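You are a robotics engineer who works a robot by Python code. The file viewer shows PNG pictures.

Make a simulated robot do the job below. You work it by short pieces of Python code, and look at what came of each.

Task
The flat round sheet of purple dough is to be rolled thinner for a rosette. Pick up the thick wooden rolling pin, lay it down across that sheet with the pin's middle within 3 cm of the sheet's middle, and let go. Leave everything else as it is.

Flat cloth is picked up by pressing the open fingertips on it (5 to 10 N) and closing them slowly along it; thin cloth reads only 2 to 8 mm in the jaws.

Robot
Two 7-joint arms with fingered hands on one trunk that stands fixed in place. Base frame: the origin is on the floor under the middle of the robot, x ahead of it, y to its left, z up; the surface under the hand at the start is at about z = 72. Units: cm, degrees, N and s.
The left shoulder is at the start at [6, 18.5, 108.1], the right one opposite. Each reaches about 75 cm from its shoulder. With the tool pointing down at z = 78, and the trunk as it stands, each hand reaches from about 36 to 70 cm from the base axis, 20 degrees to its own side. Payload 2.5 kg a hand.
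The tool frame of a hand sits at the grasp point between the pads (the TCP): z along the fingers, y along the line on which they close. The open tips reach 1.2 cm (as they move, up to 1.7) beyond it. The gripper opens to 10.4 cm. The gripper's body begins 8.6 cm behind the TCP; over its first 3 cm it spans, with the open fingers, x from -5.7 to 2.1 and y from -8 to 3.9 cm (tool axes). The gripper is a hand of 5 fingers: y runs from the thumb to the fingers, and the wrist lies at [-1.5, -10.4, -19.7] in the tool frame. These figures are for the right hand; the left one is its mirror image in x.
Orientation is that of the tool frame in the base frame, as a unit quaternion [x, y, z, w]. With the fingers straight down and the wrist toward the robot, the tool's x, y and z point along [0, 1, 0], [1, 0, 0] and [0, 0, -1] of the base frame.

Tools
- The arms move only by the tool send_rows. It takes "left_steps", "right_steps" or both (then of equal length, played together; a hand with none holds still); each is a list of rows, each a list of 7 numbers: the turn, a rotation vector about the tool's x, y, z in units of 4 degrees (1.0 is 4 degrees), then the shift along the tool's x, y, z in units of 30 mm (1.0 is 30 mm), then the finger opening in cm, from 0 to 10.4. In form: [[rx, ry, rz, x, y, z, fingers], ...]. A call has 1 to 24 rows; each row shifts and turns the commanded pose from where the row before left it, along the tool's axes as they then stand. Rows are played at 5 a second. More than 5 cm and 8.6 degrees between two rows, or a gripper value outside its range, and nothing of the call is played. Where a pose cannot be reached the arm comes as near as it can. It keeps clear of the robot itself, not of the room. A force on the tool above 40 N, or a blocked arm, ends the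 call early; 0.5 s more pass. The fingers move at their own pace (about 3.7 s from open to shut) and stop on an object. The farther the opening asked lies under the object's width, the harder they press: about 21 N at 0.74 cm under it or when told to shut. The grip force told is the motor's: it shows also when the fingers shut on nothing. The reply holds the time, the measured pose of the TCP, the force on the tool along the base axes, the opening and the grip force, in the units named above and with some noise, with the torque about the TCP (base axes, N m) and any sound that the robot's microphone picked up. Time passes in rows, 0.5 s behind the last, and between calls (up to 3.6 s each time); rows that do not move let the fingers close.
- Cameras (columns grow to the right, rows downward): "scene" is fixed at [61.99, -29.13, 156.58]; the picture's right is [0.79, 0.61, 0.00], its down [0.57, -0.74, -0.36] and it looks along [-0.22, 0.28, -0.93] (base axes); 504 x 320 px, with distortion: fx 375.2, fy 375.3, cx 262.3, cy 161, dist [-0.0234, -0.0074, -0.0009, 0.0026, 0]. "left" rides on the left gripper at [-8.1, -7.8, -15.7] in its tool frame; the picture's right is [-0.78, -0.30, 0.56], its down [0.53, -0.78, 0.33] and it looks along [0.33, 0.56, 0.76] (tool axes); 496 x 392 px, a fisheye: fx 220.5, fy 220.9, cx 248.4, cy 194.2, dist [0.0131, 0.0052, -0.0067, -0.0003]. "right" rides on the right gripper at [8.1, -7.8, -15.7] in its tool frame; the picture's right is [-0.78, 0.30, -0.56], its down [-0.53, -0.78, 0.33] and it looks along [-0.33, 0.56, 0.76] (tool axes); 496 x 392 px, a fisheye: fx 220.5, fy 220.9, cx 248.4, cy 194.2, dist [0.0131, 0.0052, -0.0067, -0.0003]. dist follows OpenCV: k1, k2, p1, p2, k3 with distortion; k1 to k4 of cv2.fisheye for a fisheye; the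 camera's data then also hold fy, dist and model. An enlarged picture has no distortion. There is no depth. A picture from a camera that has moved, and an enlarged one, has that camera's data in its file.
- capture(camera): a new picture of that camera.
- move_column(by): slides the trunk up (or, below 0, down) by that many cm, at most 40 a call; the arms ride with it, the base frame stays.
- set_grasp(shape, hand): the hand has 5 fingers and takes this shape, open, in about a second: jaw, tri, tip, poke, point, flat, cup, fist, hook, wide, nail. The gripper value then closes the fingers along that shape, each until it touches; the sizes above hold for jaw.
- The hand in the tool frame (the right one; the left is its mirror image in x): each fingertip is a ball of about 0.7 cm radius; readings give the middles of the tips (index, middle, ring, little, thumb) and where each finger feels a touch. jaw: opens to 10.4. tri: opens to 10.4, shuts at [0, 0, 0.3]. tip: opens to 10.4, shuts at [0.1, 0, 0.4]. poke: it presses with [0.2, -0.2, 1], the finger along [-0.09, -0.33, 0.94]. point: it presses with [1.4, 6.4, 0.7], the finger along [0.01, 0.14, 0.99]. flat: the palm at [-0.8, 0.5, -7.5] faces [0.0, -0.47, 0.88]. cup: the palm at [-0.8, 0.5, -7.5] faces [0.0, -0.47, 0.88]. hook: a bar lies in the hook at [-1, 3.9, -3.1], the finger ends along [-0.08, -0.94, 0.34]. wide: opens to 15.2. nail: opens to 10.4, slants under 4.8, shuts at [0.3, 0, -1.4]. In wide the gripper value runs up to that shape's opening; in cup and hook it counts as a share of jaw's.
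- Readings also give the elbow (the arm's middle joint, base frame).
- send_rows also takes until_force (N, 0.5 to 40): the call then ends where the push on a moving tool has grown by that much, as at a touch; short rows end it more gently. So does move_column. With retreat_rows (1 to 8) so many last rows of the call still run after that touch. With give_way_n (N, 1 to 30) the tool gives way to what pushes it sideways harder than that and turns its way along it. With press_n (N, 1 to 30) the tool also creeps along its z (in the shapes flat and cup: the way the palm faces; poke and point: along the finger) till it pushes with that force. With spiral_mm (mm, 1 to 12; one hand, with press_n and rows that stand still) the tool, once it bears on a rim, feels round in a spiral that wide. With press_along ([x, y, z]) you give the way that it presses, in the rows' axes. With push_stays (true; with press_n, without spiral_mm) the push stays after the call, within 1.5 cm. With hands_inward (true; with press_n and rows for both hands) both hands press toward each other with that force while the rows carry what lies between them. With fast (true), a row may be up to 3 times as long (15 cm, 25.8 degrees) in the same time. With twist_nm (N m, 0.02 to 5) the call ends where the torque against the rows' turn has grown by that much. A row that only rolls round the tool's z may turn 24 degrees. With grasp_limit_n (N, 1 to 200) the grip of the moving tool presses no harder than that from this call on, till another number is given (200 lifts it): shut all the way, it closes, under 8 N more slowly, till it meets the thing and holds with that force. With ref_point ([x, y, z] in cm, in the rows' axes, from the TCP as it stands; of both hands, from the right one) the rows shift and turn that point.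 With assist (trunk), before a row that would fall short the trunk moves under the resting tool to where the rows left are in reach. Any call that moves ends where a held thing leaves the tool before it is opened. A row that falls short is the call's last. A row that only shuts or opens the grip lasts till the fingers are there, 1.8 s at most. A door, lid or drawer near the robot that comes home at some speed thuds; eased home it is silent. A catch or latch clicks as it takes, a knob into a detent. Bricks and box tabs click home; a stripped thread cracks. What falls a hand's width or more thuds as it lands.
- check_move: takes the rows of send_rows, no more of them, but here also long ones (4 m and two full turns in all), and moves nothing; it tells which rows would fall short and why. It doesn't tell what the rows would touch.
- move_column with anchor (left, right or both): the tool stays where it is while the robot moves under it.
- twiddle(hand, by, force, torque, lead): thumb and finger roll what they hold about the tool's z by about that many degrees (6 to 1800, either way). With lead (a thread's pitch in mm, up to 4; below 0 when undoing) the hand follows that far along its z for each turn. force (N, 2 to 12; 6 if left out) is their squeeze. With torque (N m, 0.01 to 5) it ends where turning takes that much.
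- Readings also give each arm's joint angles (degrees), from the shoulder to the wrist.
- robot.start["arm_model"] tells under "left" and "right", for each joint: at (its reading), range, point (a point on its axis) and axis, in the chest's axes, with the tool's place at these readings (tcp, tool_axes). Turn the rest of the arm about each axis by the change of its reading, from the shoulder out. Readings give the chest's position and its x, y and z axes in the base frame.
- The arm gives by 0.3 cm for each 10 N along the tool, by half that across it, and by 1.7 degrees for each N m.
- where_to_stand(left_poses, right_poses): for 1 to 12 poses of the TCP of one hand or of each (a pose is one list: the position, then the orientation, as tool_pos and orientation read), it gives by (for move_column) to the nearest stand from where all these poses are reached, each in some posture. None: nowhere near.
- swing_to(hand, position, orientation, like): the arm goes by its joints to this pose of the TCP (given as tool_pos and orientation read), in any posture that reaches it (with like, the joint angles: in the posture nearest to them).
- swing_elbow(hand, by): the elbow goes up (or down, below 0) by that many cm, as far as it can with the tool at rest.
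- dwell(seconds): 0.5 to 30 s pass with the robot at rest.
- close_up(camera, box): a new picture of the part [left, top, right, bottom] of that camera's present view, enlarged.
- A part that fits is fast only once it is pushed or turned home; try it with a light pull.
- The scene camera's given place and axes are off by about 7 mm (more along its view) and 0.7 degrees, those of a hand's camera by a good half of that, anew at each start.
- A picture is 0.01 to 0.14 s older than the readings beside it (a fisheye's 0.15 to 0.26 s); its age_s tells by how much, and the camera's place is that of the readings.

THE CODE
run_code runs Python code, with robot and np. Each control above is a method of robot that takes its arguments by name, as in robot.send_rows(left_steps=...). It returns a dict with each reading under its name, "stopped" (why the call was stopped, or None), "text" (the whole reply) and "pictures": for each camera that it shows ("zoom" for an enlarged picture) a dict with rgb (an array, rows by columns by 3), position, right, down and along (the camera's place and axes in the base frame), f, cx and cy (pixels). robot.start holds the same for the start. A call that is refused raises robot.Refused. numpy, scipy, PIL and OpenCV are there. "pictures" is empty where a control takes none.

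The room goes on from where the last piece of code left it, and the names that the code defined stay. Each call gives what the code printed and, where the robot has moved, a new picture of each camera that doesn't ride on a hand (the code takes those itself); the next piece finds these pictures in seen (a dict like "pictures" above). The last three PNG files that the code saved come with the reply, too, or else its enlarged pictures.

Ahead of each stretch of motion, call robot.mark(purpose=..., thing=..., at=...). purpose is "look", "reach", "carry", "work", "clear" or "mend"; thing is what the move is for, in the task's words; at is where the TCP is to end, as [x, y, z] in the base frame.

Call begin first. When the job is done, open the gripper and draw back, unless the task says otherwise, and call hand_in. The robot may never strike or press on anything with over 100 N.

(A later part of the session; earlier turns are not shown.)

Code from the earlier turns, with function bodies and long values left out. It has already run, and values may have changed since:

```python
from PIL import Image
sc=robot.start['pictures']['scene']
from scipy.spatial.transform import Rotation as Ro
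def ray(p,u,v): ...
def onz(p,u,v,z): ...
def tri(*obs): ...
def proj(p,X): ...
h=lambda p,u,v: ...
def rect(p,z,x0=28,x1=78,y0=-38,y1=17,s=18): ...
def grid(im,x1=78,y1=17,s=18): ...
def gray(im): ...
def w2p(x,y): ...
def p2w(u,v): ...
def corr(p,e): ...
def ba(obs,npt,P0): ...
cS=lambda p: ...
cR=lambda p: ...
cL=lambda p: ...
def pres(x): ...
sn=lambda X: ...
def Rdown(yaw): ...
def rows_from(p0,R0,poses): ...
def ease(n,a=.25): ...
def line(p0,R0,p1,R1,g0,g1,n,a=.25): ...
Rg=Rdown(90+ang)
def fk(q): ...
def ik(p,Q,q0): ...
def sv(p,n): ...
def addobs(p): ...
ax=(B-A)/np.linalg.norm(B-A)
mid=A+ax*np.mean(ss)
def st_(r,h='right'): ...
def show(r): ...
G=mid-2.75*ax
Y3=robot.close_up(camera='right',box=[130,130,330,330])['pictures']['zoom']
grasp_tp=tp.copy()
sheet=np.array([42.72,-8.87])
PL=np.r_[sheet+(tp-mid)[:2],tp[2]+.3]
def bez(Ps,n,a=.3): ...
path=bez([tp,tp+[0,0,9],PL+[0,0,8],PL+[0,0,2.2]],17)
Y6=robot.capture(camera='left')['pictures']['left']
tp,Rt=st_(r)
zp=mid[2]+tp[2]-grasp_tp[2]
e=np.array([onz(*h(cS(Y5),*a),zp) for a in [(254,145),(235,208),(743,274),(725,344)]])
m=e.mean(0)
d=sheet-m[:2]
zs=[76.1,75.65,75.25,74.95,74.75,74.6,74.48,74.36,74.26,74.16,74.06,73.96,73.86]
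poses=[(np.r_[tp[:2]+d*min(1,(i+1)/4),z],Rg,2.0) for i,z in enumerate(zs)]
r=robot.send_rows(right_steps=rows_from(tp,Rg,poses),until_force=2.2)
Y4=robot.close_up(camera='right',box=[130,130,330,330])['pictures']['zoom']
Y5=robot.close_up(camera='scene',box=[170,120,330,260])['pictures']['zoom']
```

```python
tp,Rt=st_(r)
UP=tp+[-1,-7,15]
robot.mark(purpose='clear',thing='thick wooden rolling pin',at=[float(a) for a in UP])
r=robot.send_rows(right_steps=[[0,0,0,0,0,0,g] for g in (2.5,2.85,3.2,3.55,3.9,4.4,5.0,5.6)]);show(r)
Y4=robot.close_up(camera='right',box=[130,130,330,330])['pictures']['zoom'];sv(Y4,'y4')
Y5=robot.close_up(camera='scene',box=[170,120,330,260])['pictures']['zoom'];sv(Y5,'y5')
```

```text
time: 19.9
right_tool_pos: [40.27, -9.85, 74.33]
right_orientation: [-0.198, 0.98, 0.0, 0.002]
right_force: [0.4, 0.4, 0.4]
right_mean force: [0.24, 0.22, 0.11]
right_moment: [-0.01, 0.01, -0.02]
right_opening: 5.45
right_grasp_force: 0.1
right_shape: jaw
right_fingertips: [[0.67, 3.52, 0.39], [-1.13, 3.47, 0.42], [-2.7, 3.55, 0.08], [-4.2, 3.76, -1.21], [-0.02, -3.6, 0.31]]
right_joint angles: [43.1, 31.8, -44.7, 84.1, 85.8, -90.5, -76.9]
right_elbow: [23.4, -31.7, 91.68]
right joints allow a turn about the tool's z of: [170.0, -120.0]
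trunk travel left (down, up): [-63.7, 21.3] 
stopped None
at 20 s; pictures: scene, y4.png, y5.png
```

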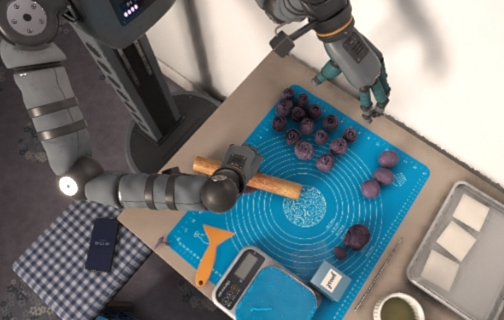

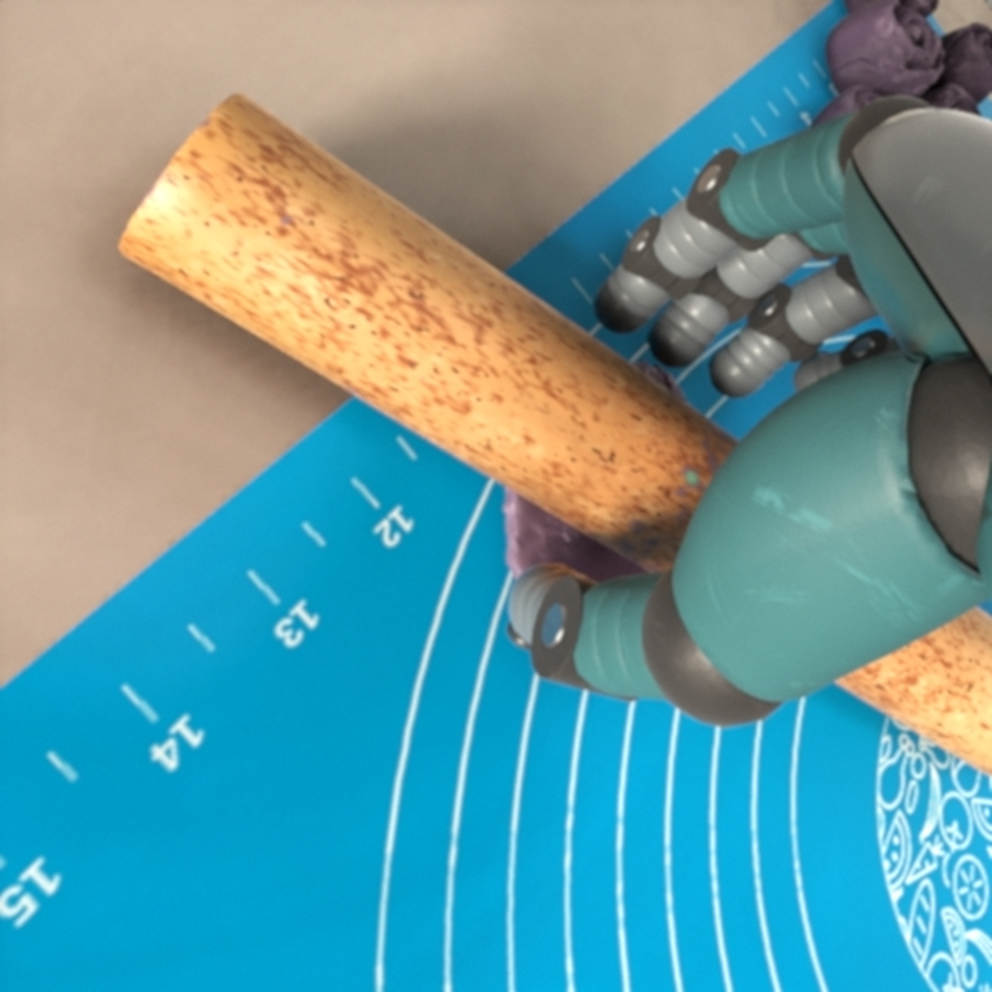

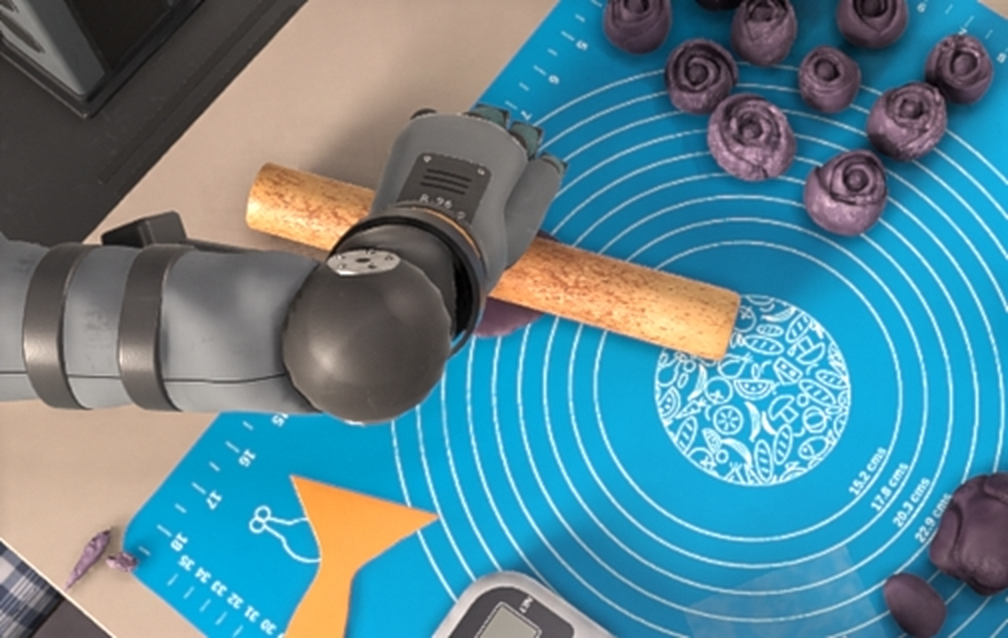

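```python
tp,Rt=st_(r)
UP=tp+[-1.5,-10,15]
robot.mark(purpose='clear',thing='thick wooden rolling pin',at=[float(a) for a in UP])
path=bez([tp,tp+[0,0,10],tp+[0,-1,13],UP],13)
rows=rows_from(tp,Rg,[(p,Rg,min(10.4,5.6+.45*(i+1))) for i,p in enumerate(path)])
c=robot.check_move(right_steps=rows)['text'];print(c)
assert c.startswith('every row')
r=robot.send_rows(right_steps=rows);show(r)
F1=robot.close_up(camera='scene',box=[170,120,330,260])['pictures']['zoom'];sv(F1,'f1')
F2=robot.close_up(camera='right',box=[120,160,300,320])['pictures']['zoom'];sv(F2,'f2')
F3=robot.capture(camera='scene')['pictures']['scene']
Image.fromarray(np.vstack([sc['rgb'],F3['rgb']])).resize((1008,1280),Image.LANCZOS).save('f3.png')
```

```text
every row is in reach
right fingertips at the last pose, as now bent (base frame): [[37.0, -17.0, 88.9], [38.6, -16.3, 88.9], [40.1, -15.7, 89.3], [41.4, -14.8, 90.5], [40.3, -23.3, 89.0]]
time: 23.0
right_tool_pos: [38.91, -19.98, 89.42]
right_orientation: [-0.198, 0.98, 0.0, 0.002]
right_force: [0.0, 0.0, 0.2]
right_moment: [0.0, 0.02, -0.02]
right_opening: 10.17
right_grasp_force: 0.0
right_shape: jaw
right_fingertips: [[0.57, 5.96, 0.39], [-1.14, 5.9, 0.44], [-2.81, 5.98, 0.01], [-4.22, 5.46, -1.78], [0.04, -5.97, 0.23]]
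right_joint angles: [60.4, 52.5, -44.5, 92.3, 109.7, -102.5, -72.4]
right_elbow: [22.23, -39.3, 100.63]
right joints allow a turn about the tool's z of: [240.0, -110.0]
trunk travel left (down, up): [-63.7, 21.3] 
stopped None
at 23 s; pictures: scene, f1.png, f2.png, f3.png
```

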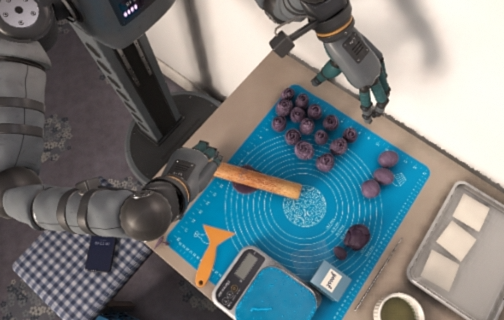

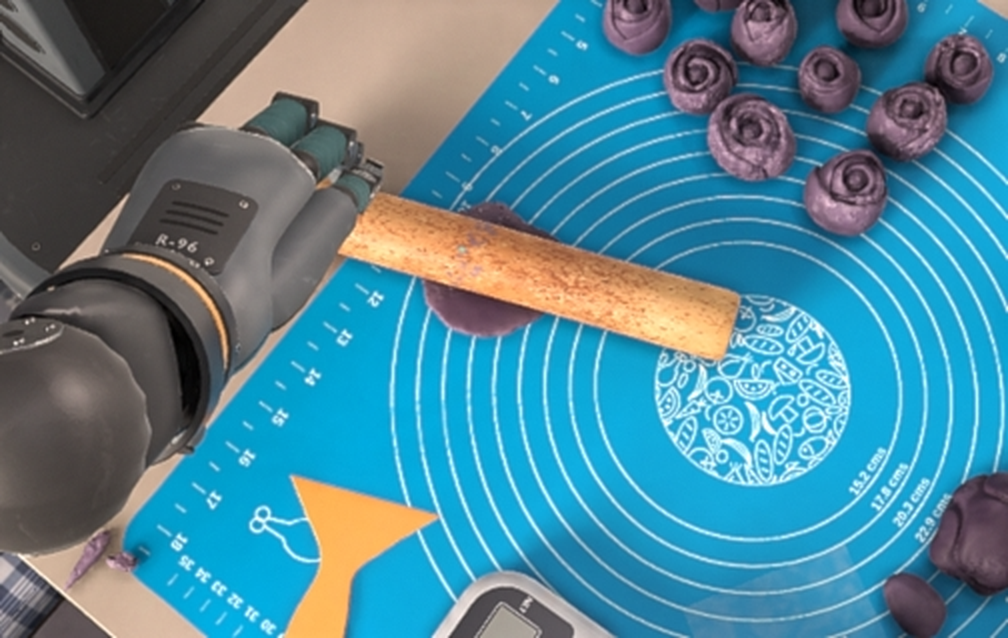

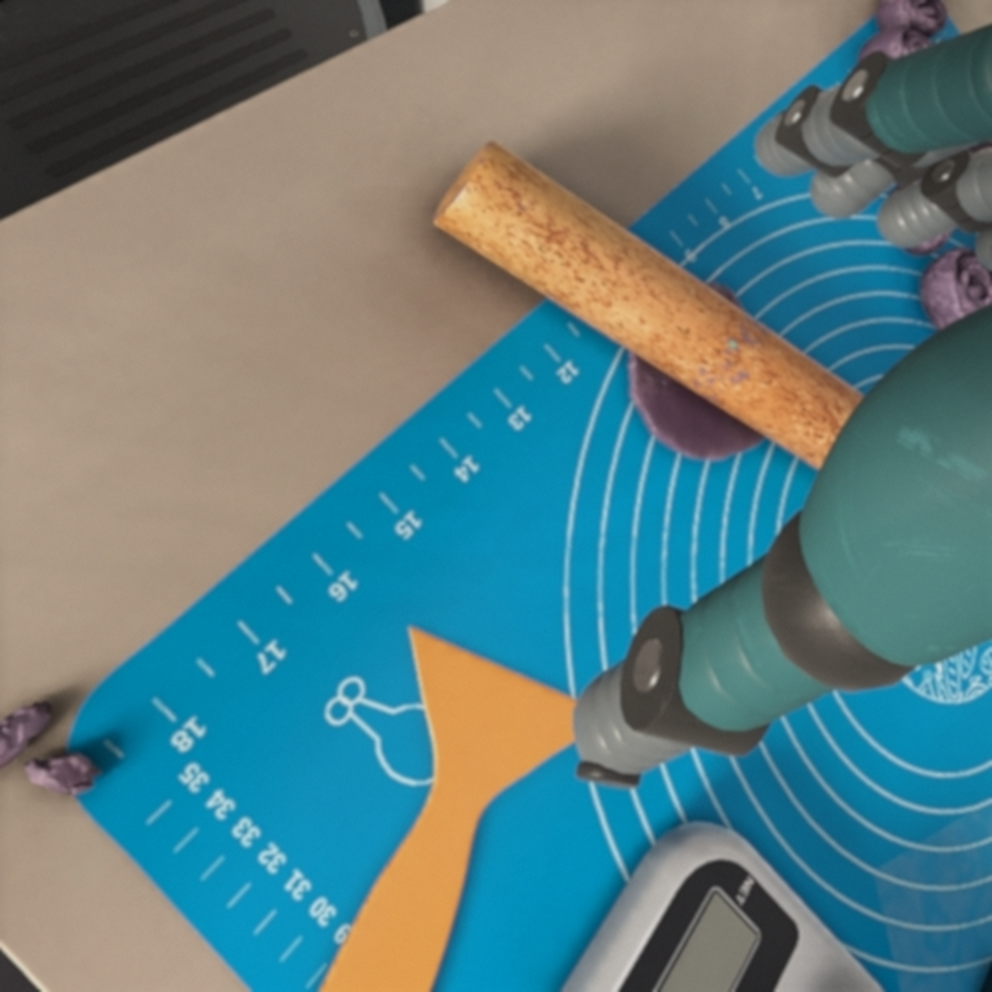

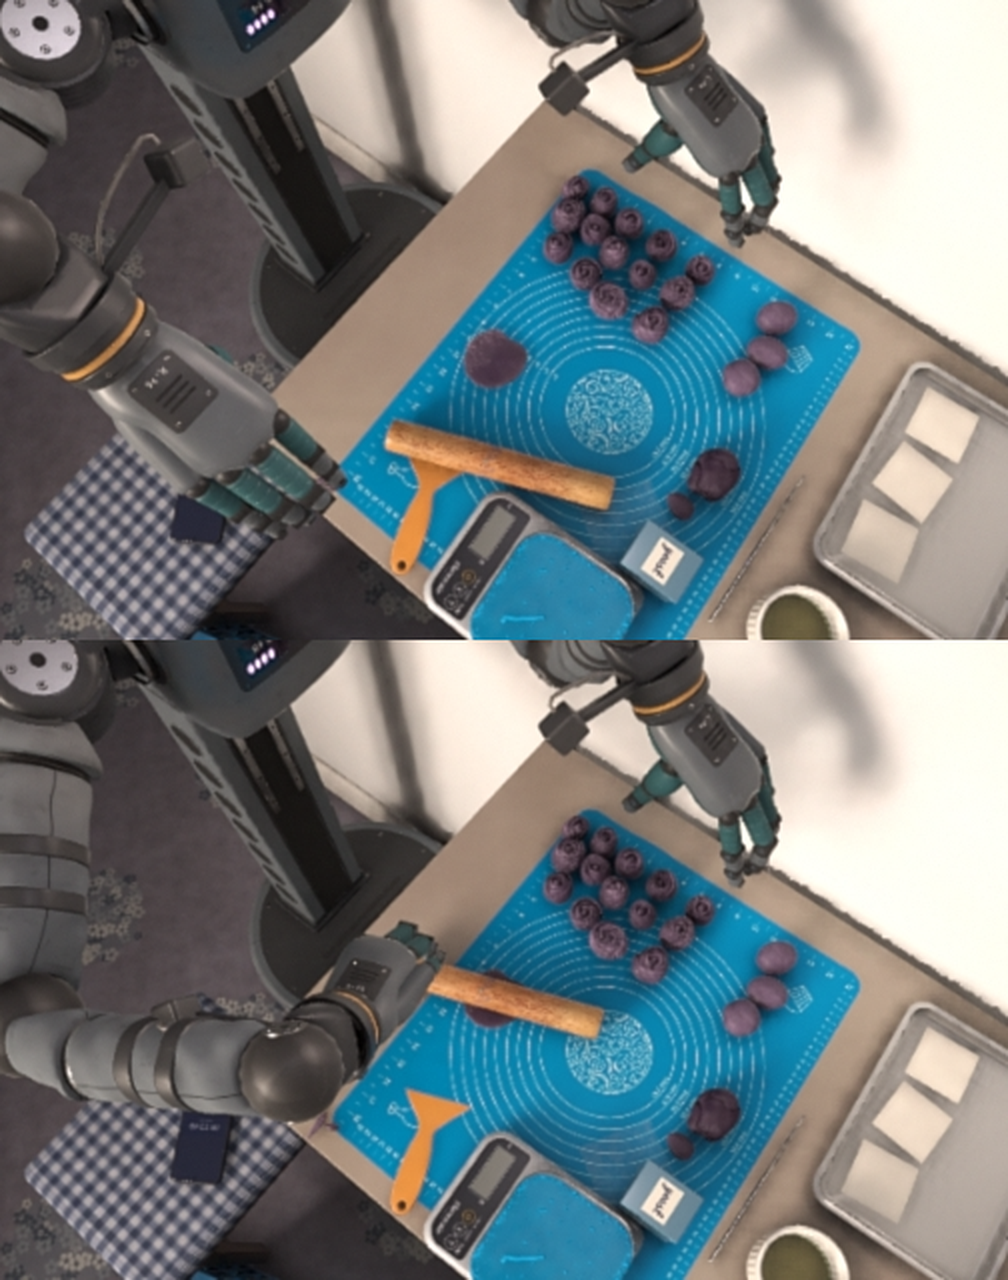

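```python
zp=mid[2]+.35
e=np.array([onz(*h(cS(F1),*a),zp) for a in [(741,294),(723,361)]]+[onz(*h(cR(F2),*a),zp) for a in [(492,141),(432,222)]])
print(e.round(2),e.mean(0).round(2),'offset',np.linalg.norm(e.mean(0)[:2]-sheet).round(2))
```

```text
[[ 53.83  -2.63  74.41]
 [ 55.14  -5.99  74.41]
 [ 30.83 -11.44  74.41]
 [ 32.01 -15.19  74.41]] [42.95 -8.81 74.41] offset 0.24
at 23 s; pictures: none, as the robot has not moved
```

Request:
hand_in()

```text
Handed in.
```

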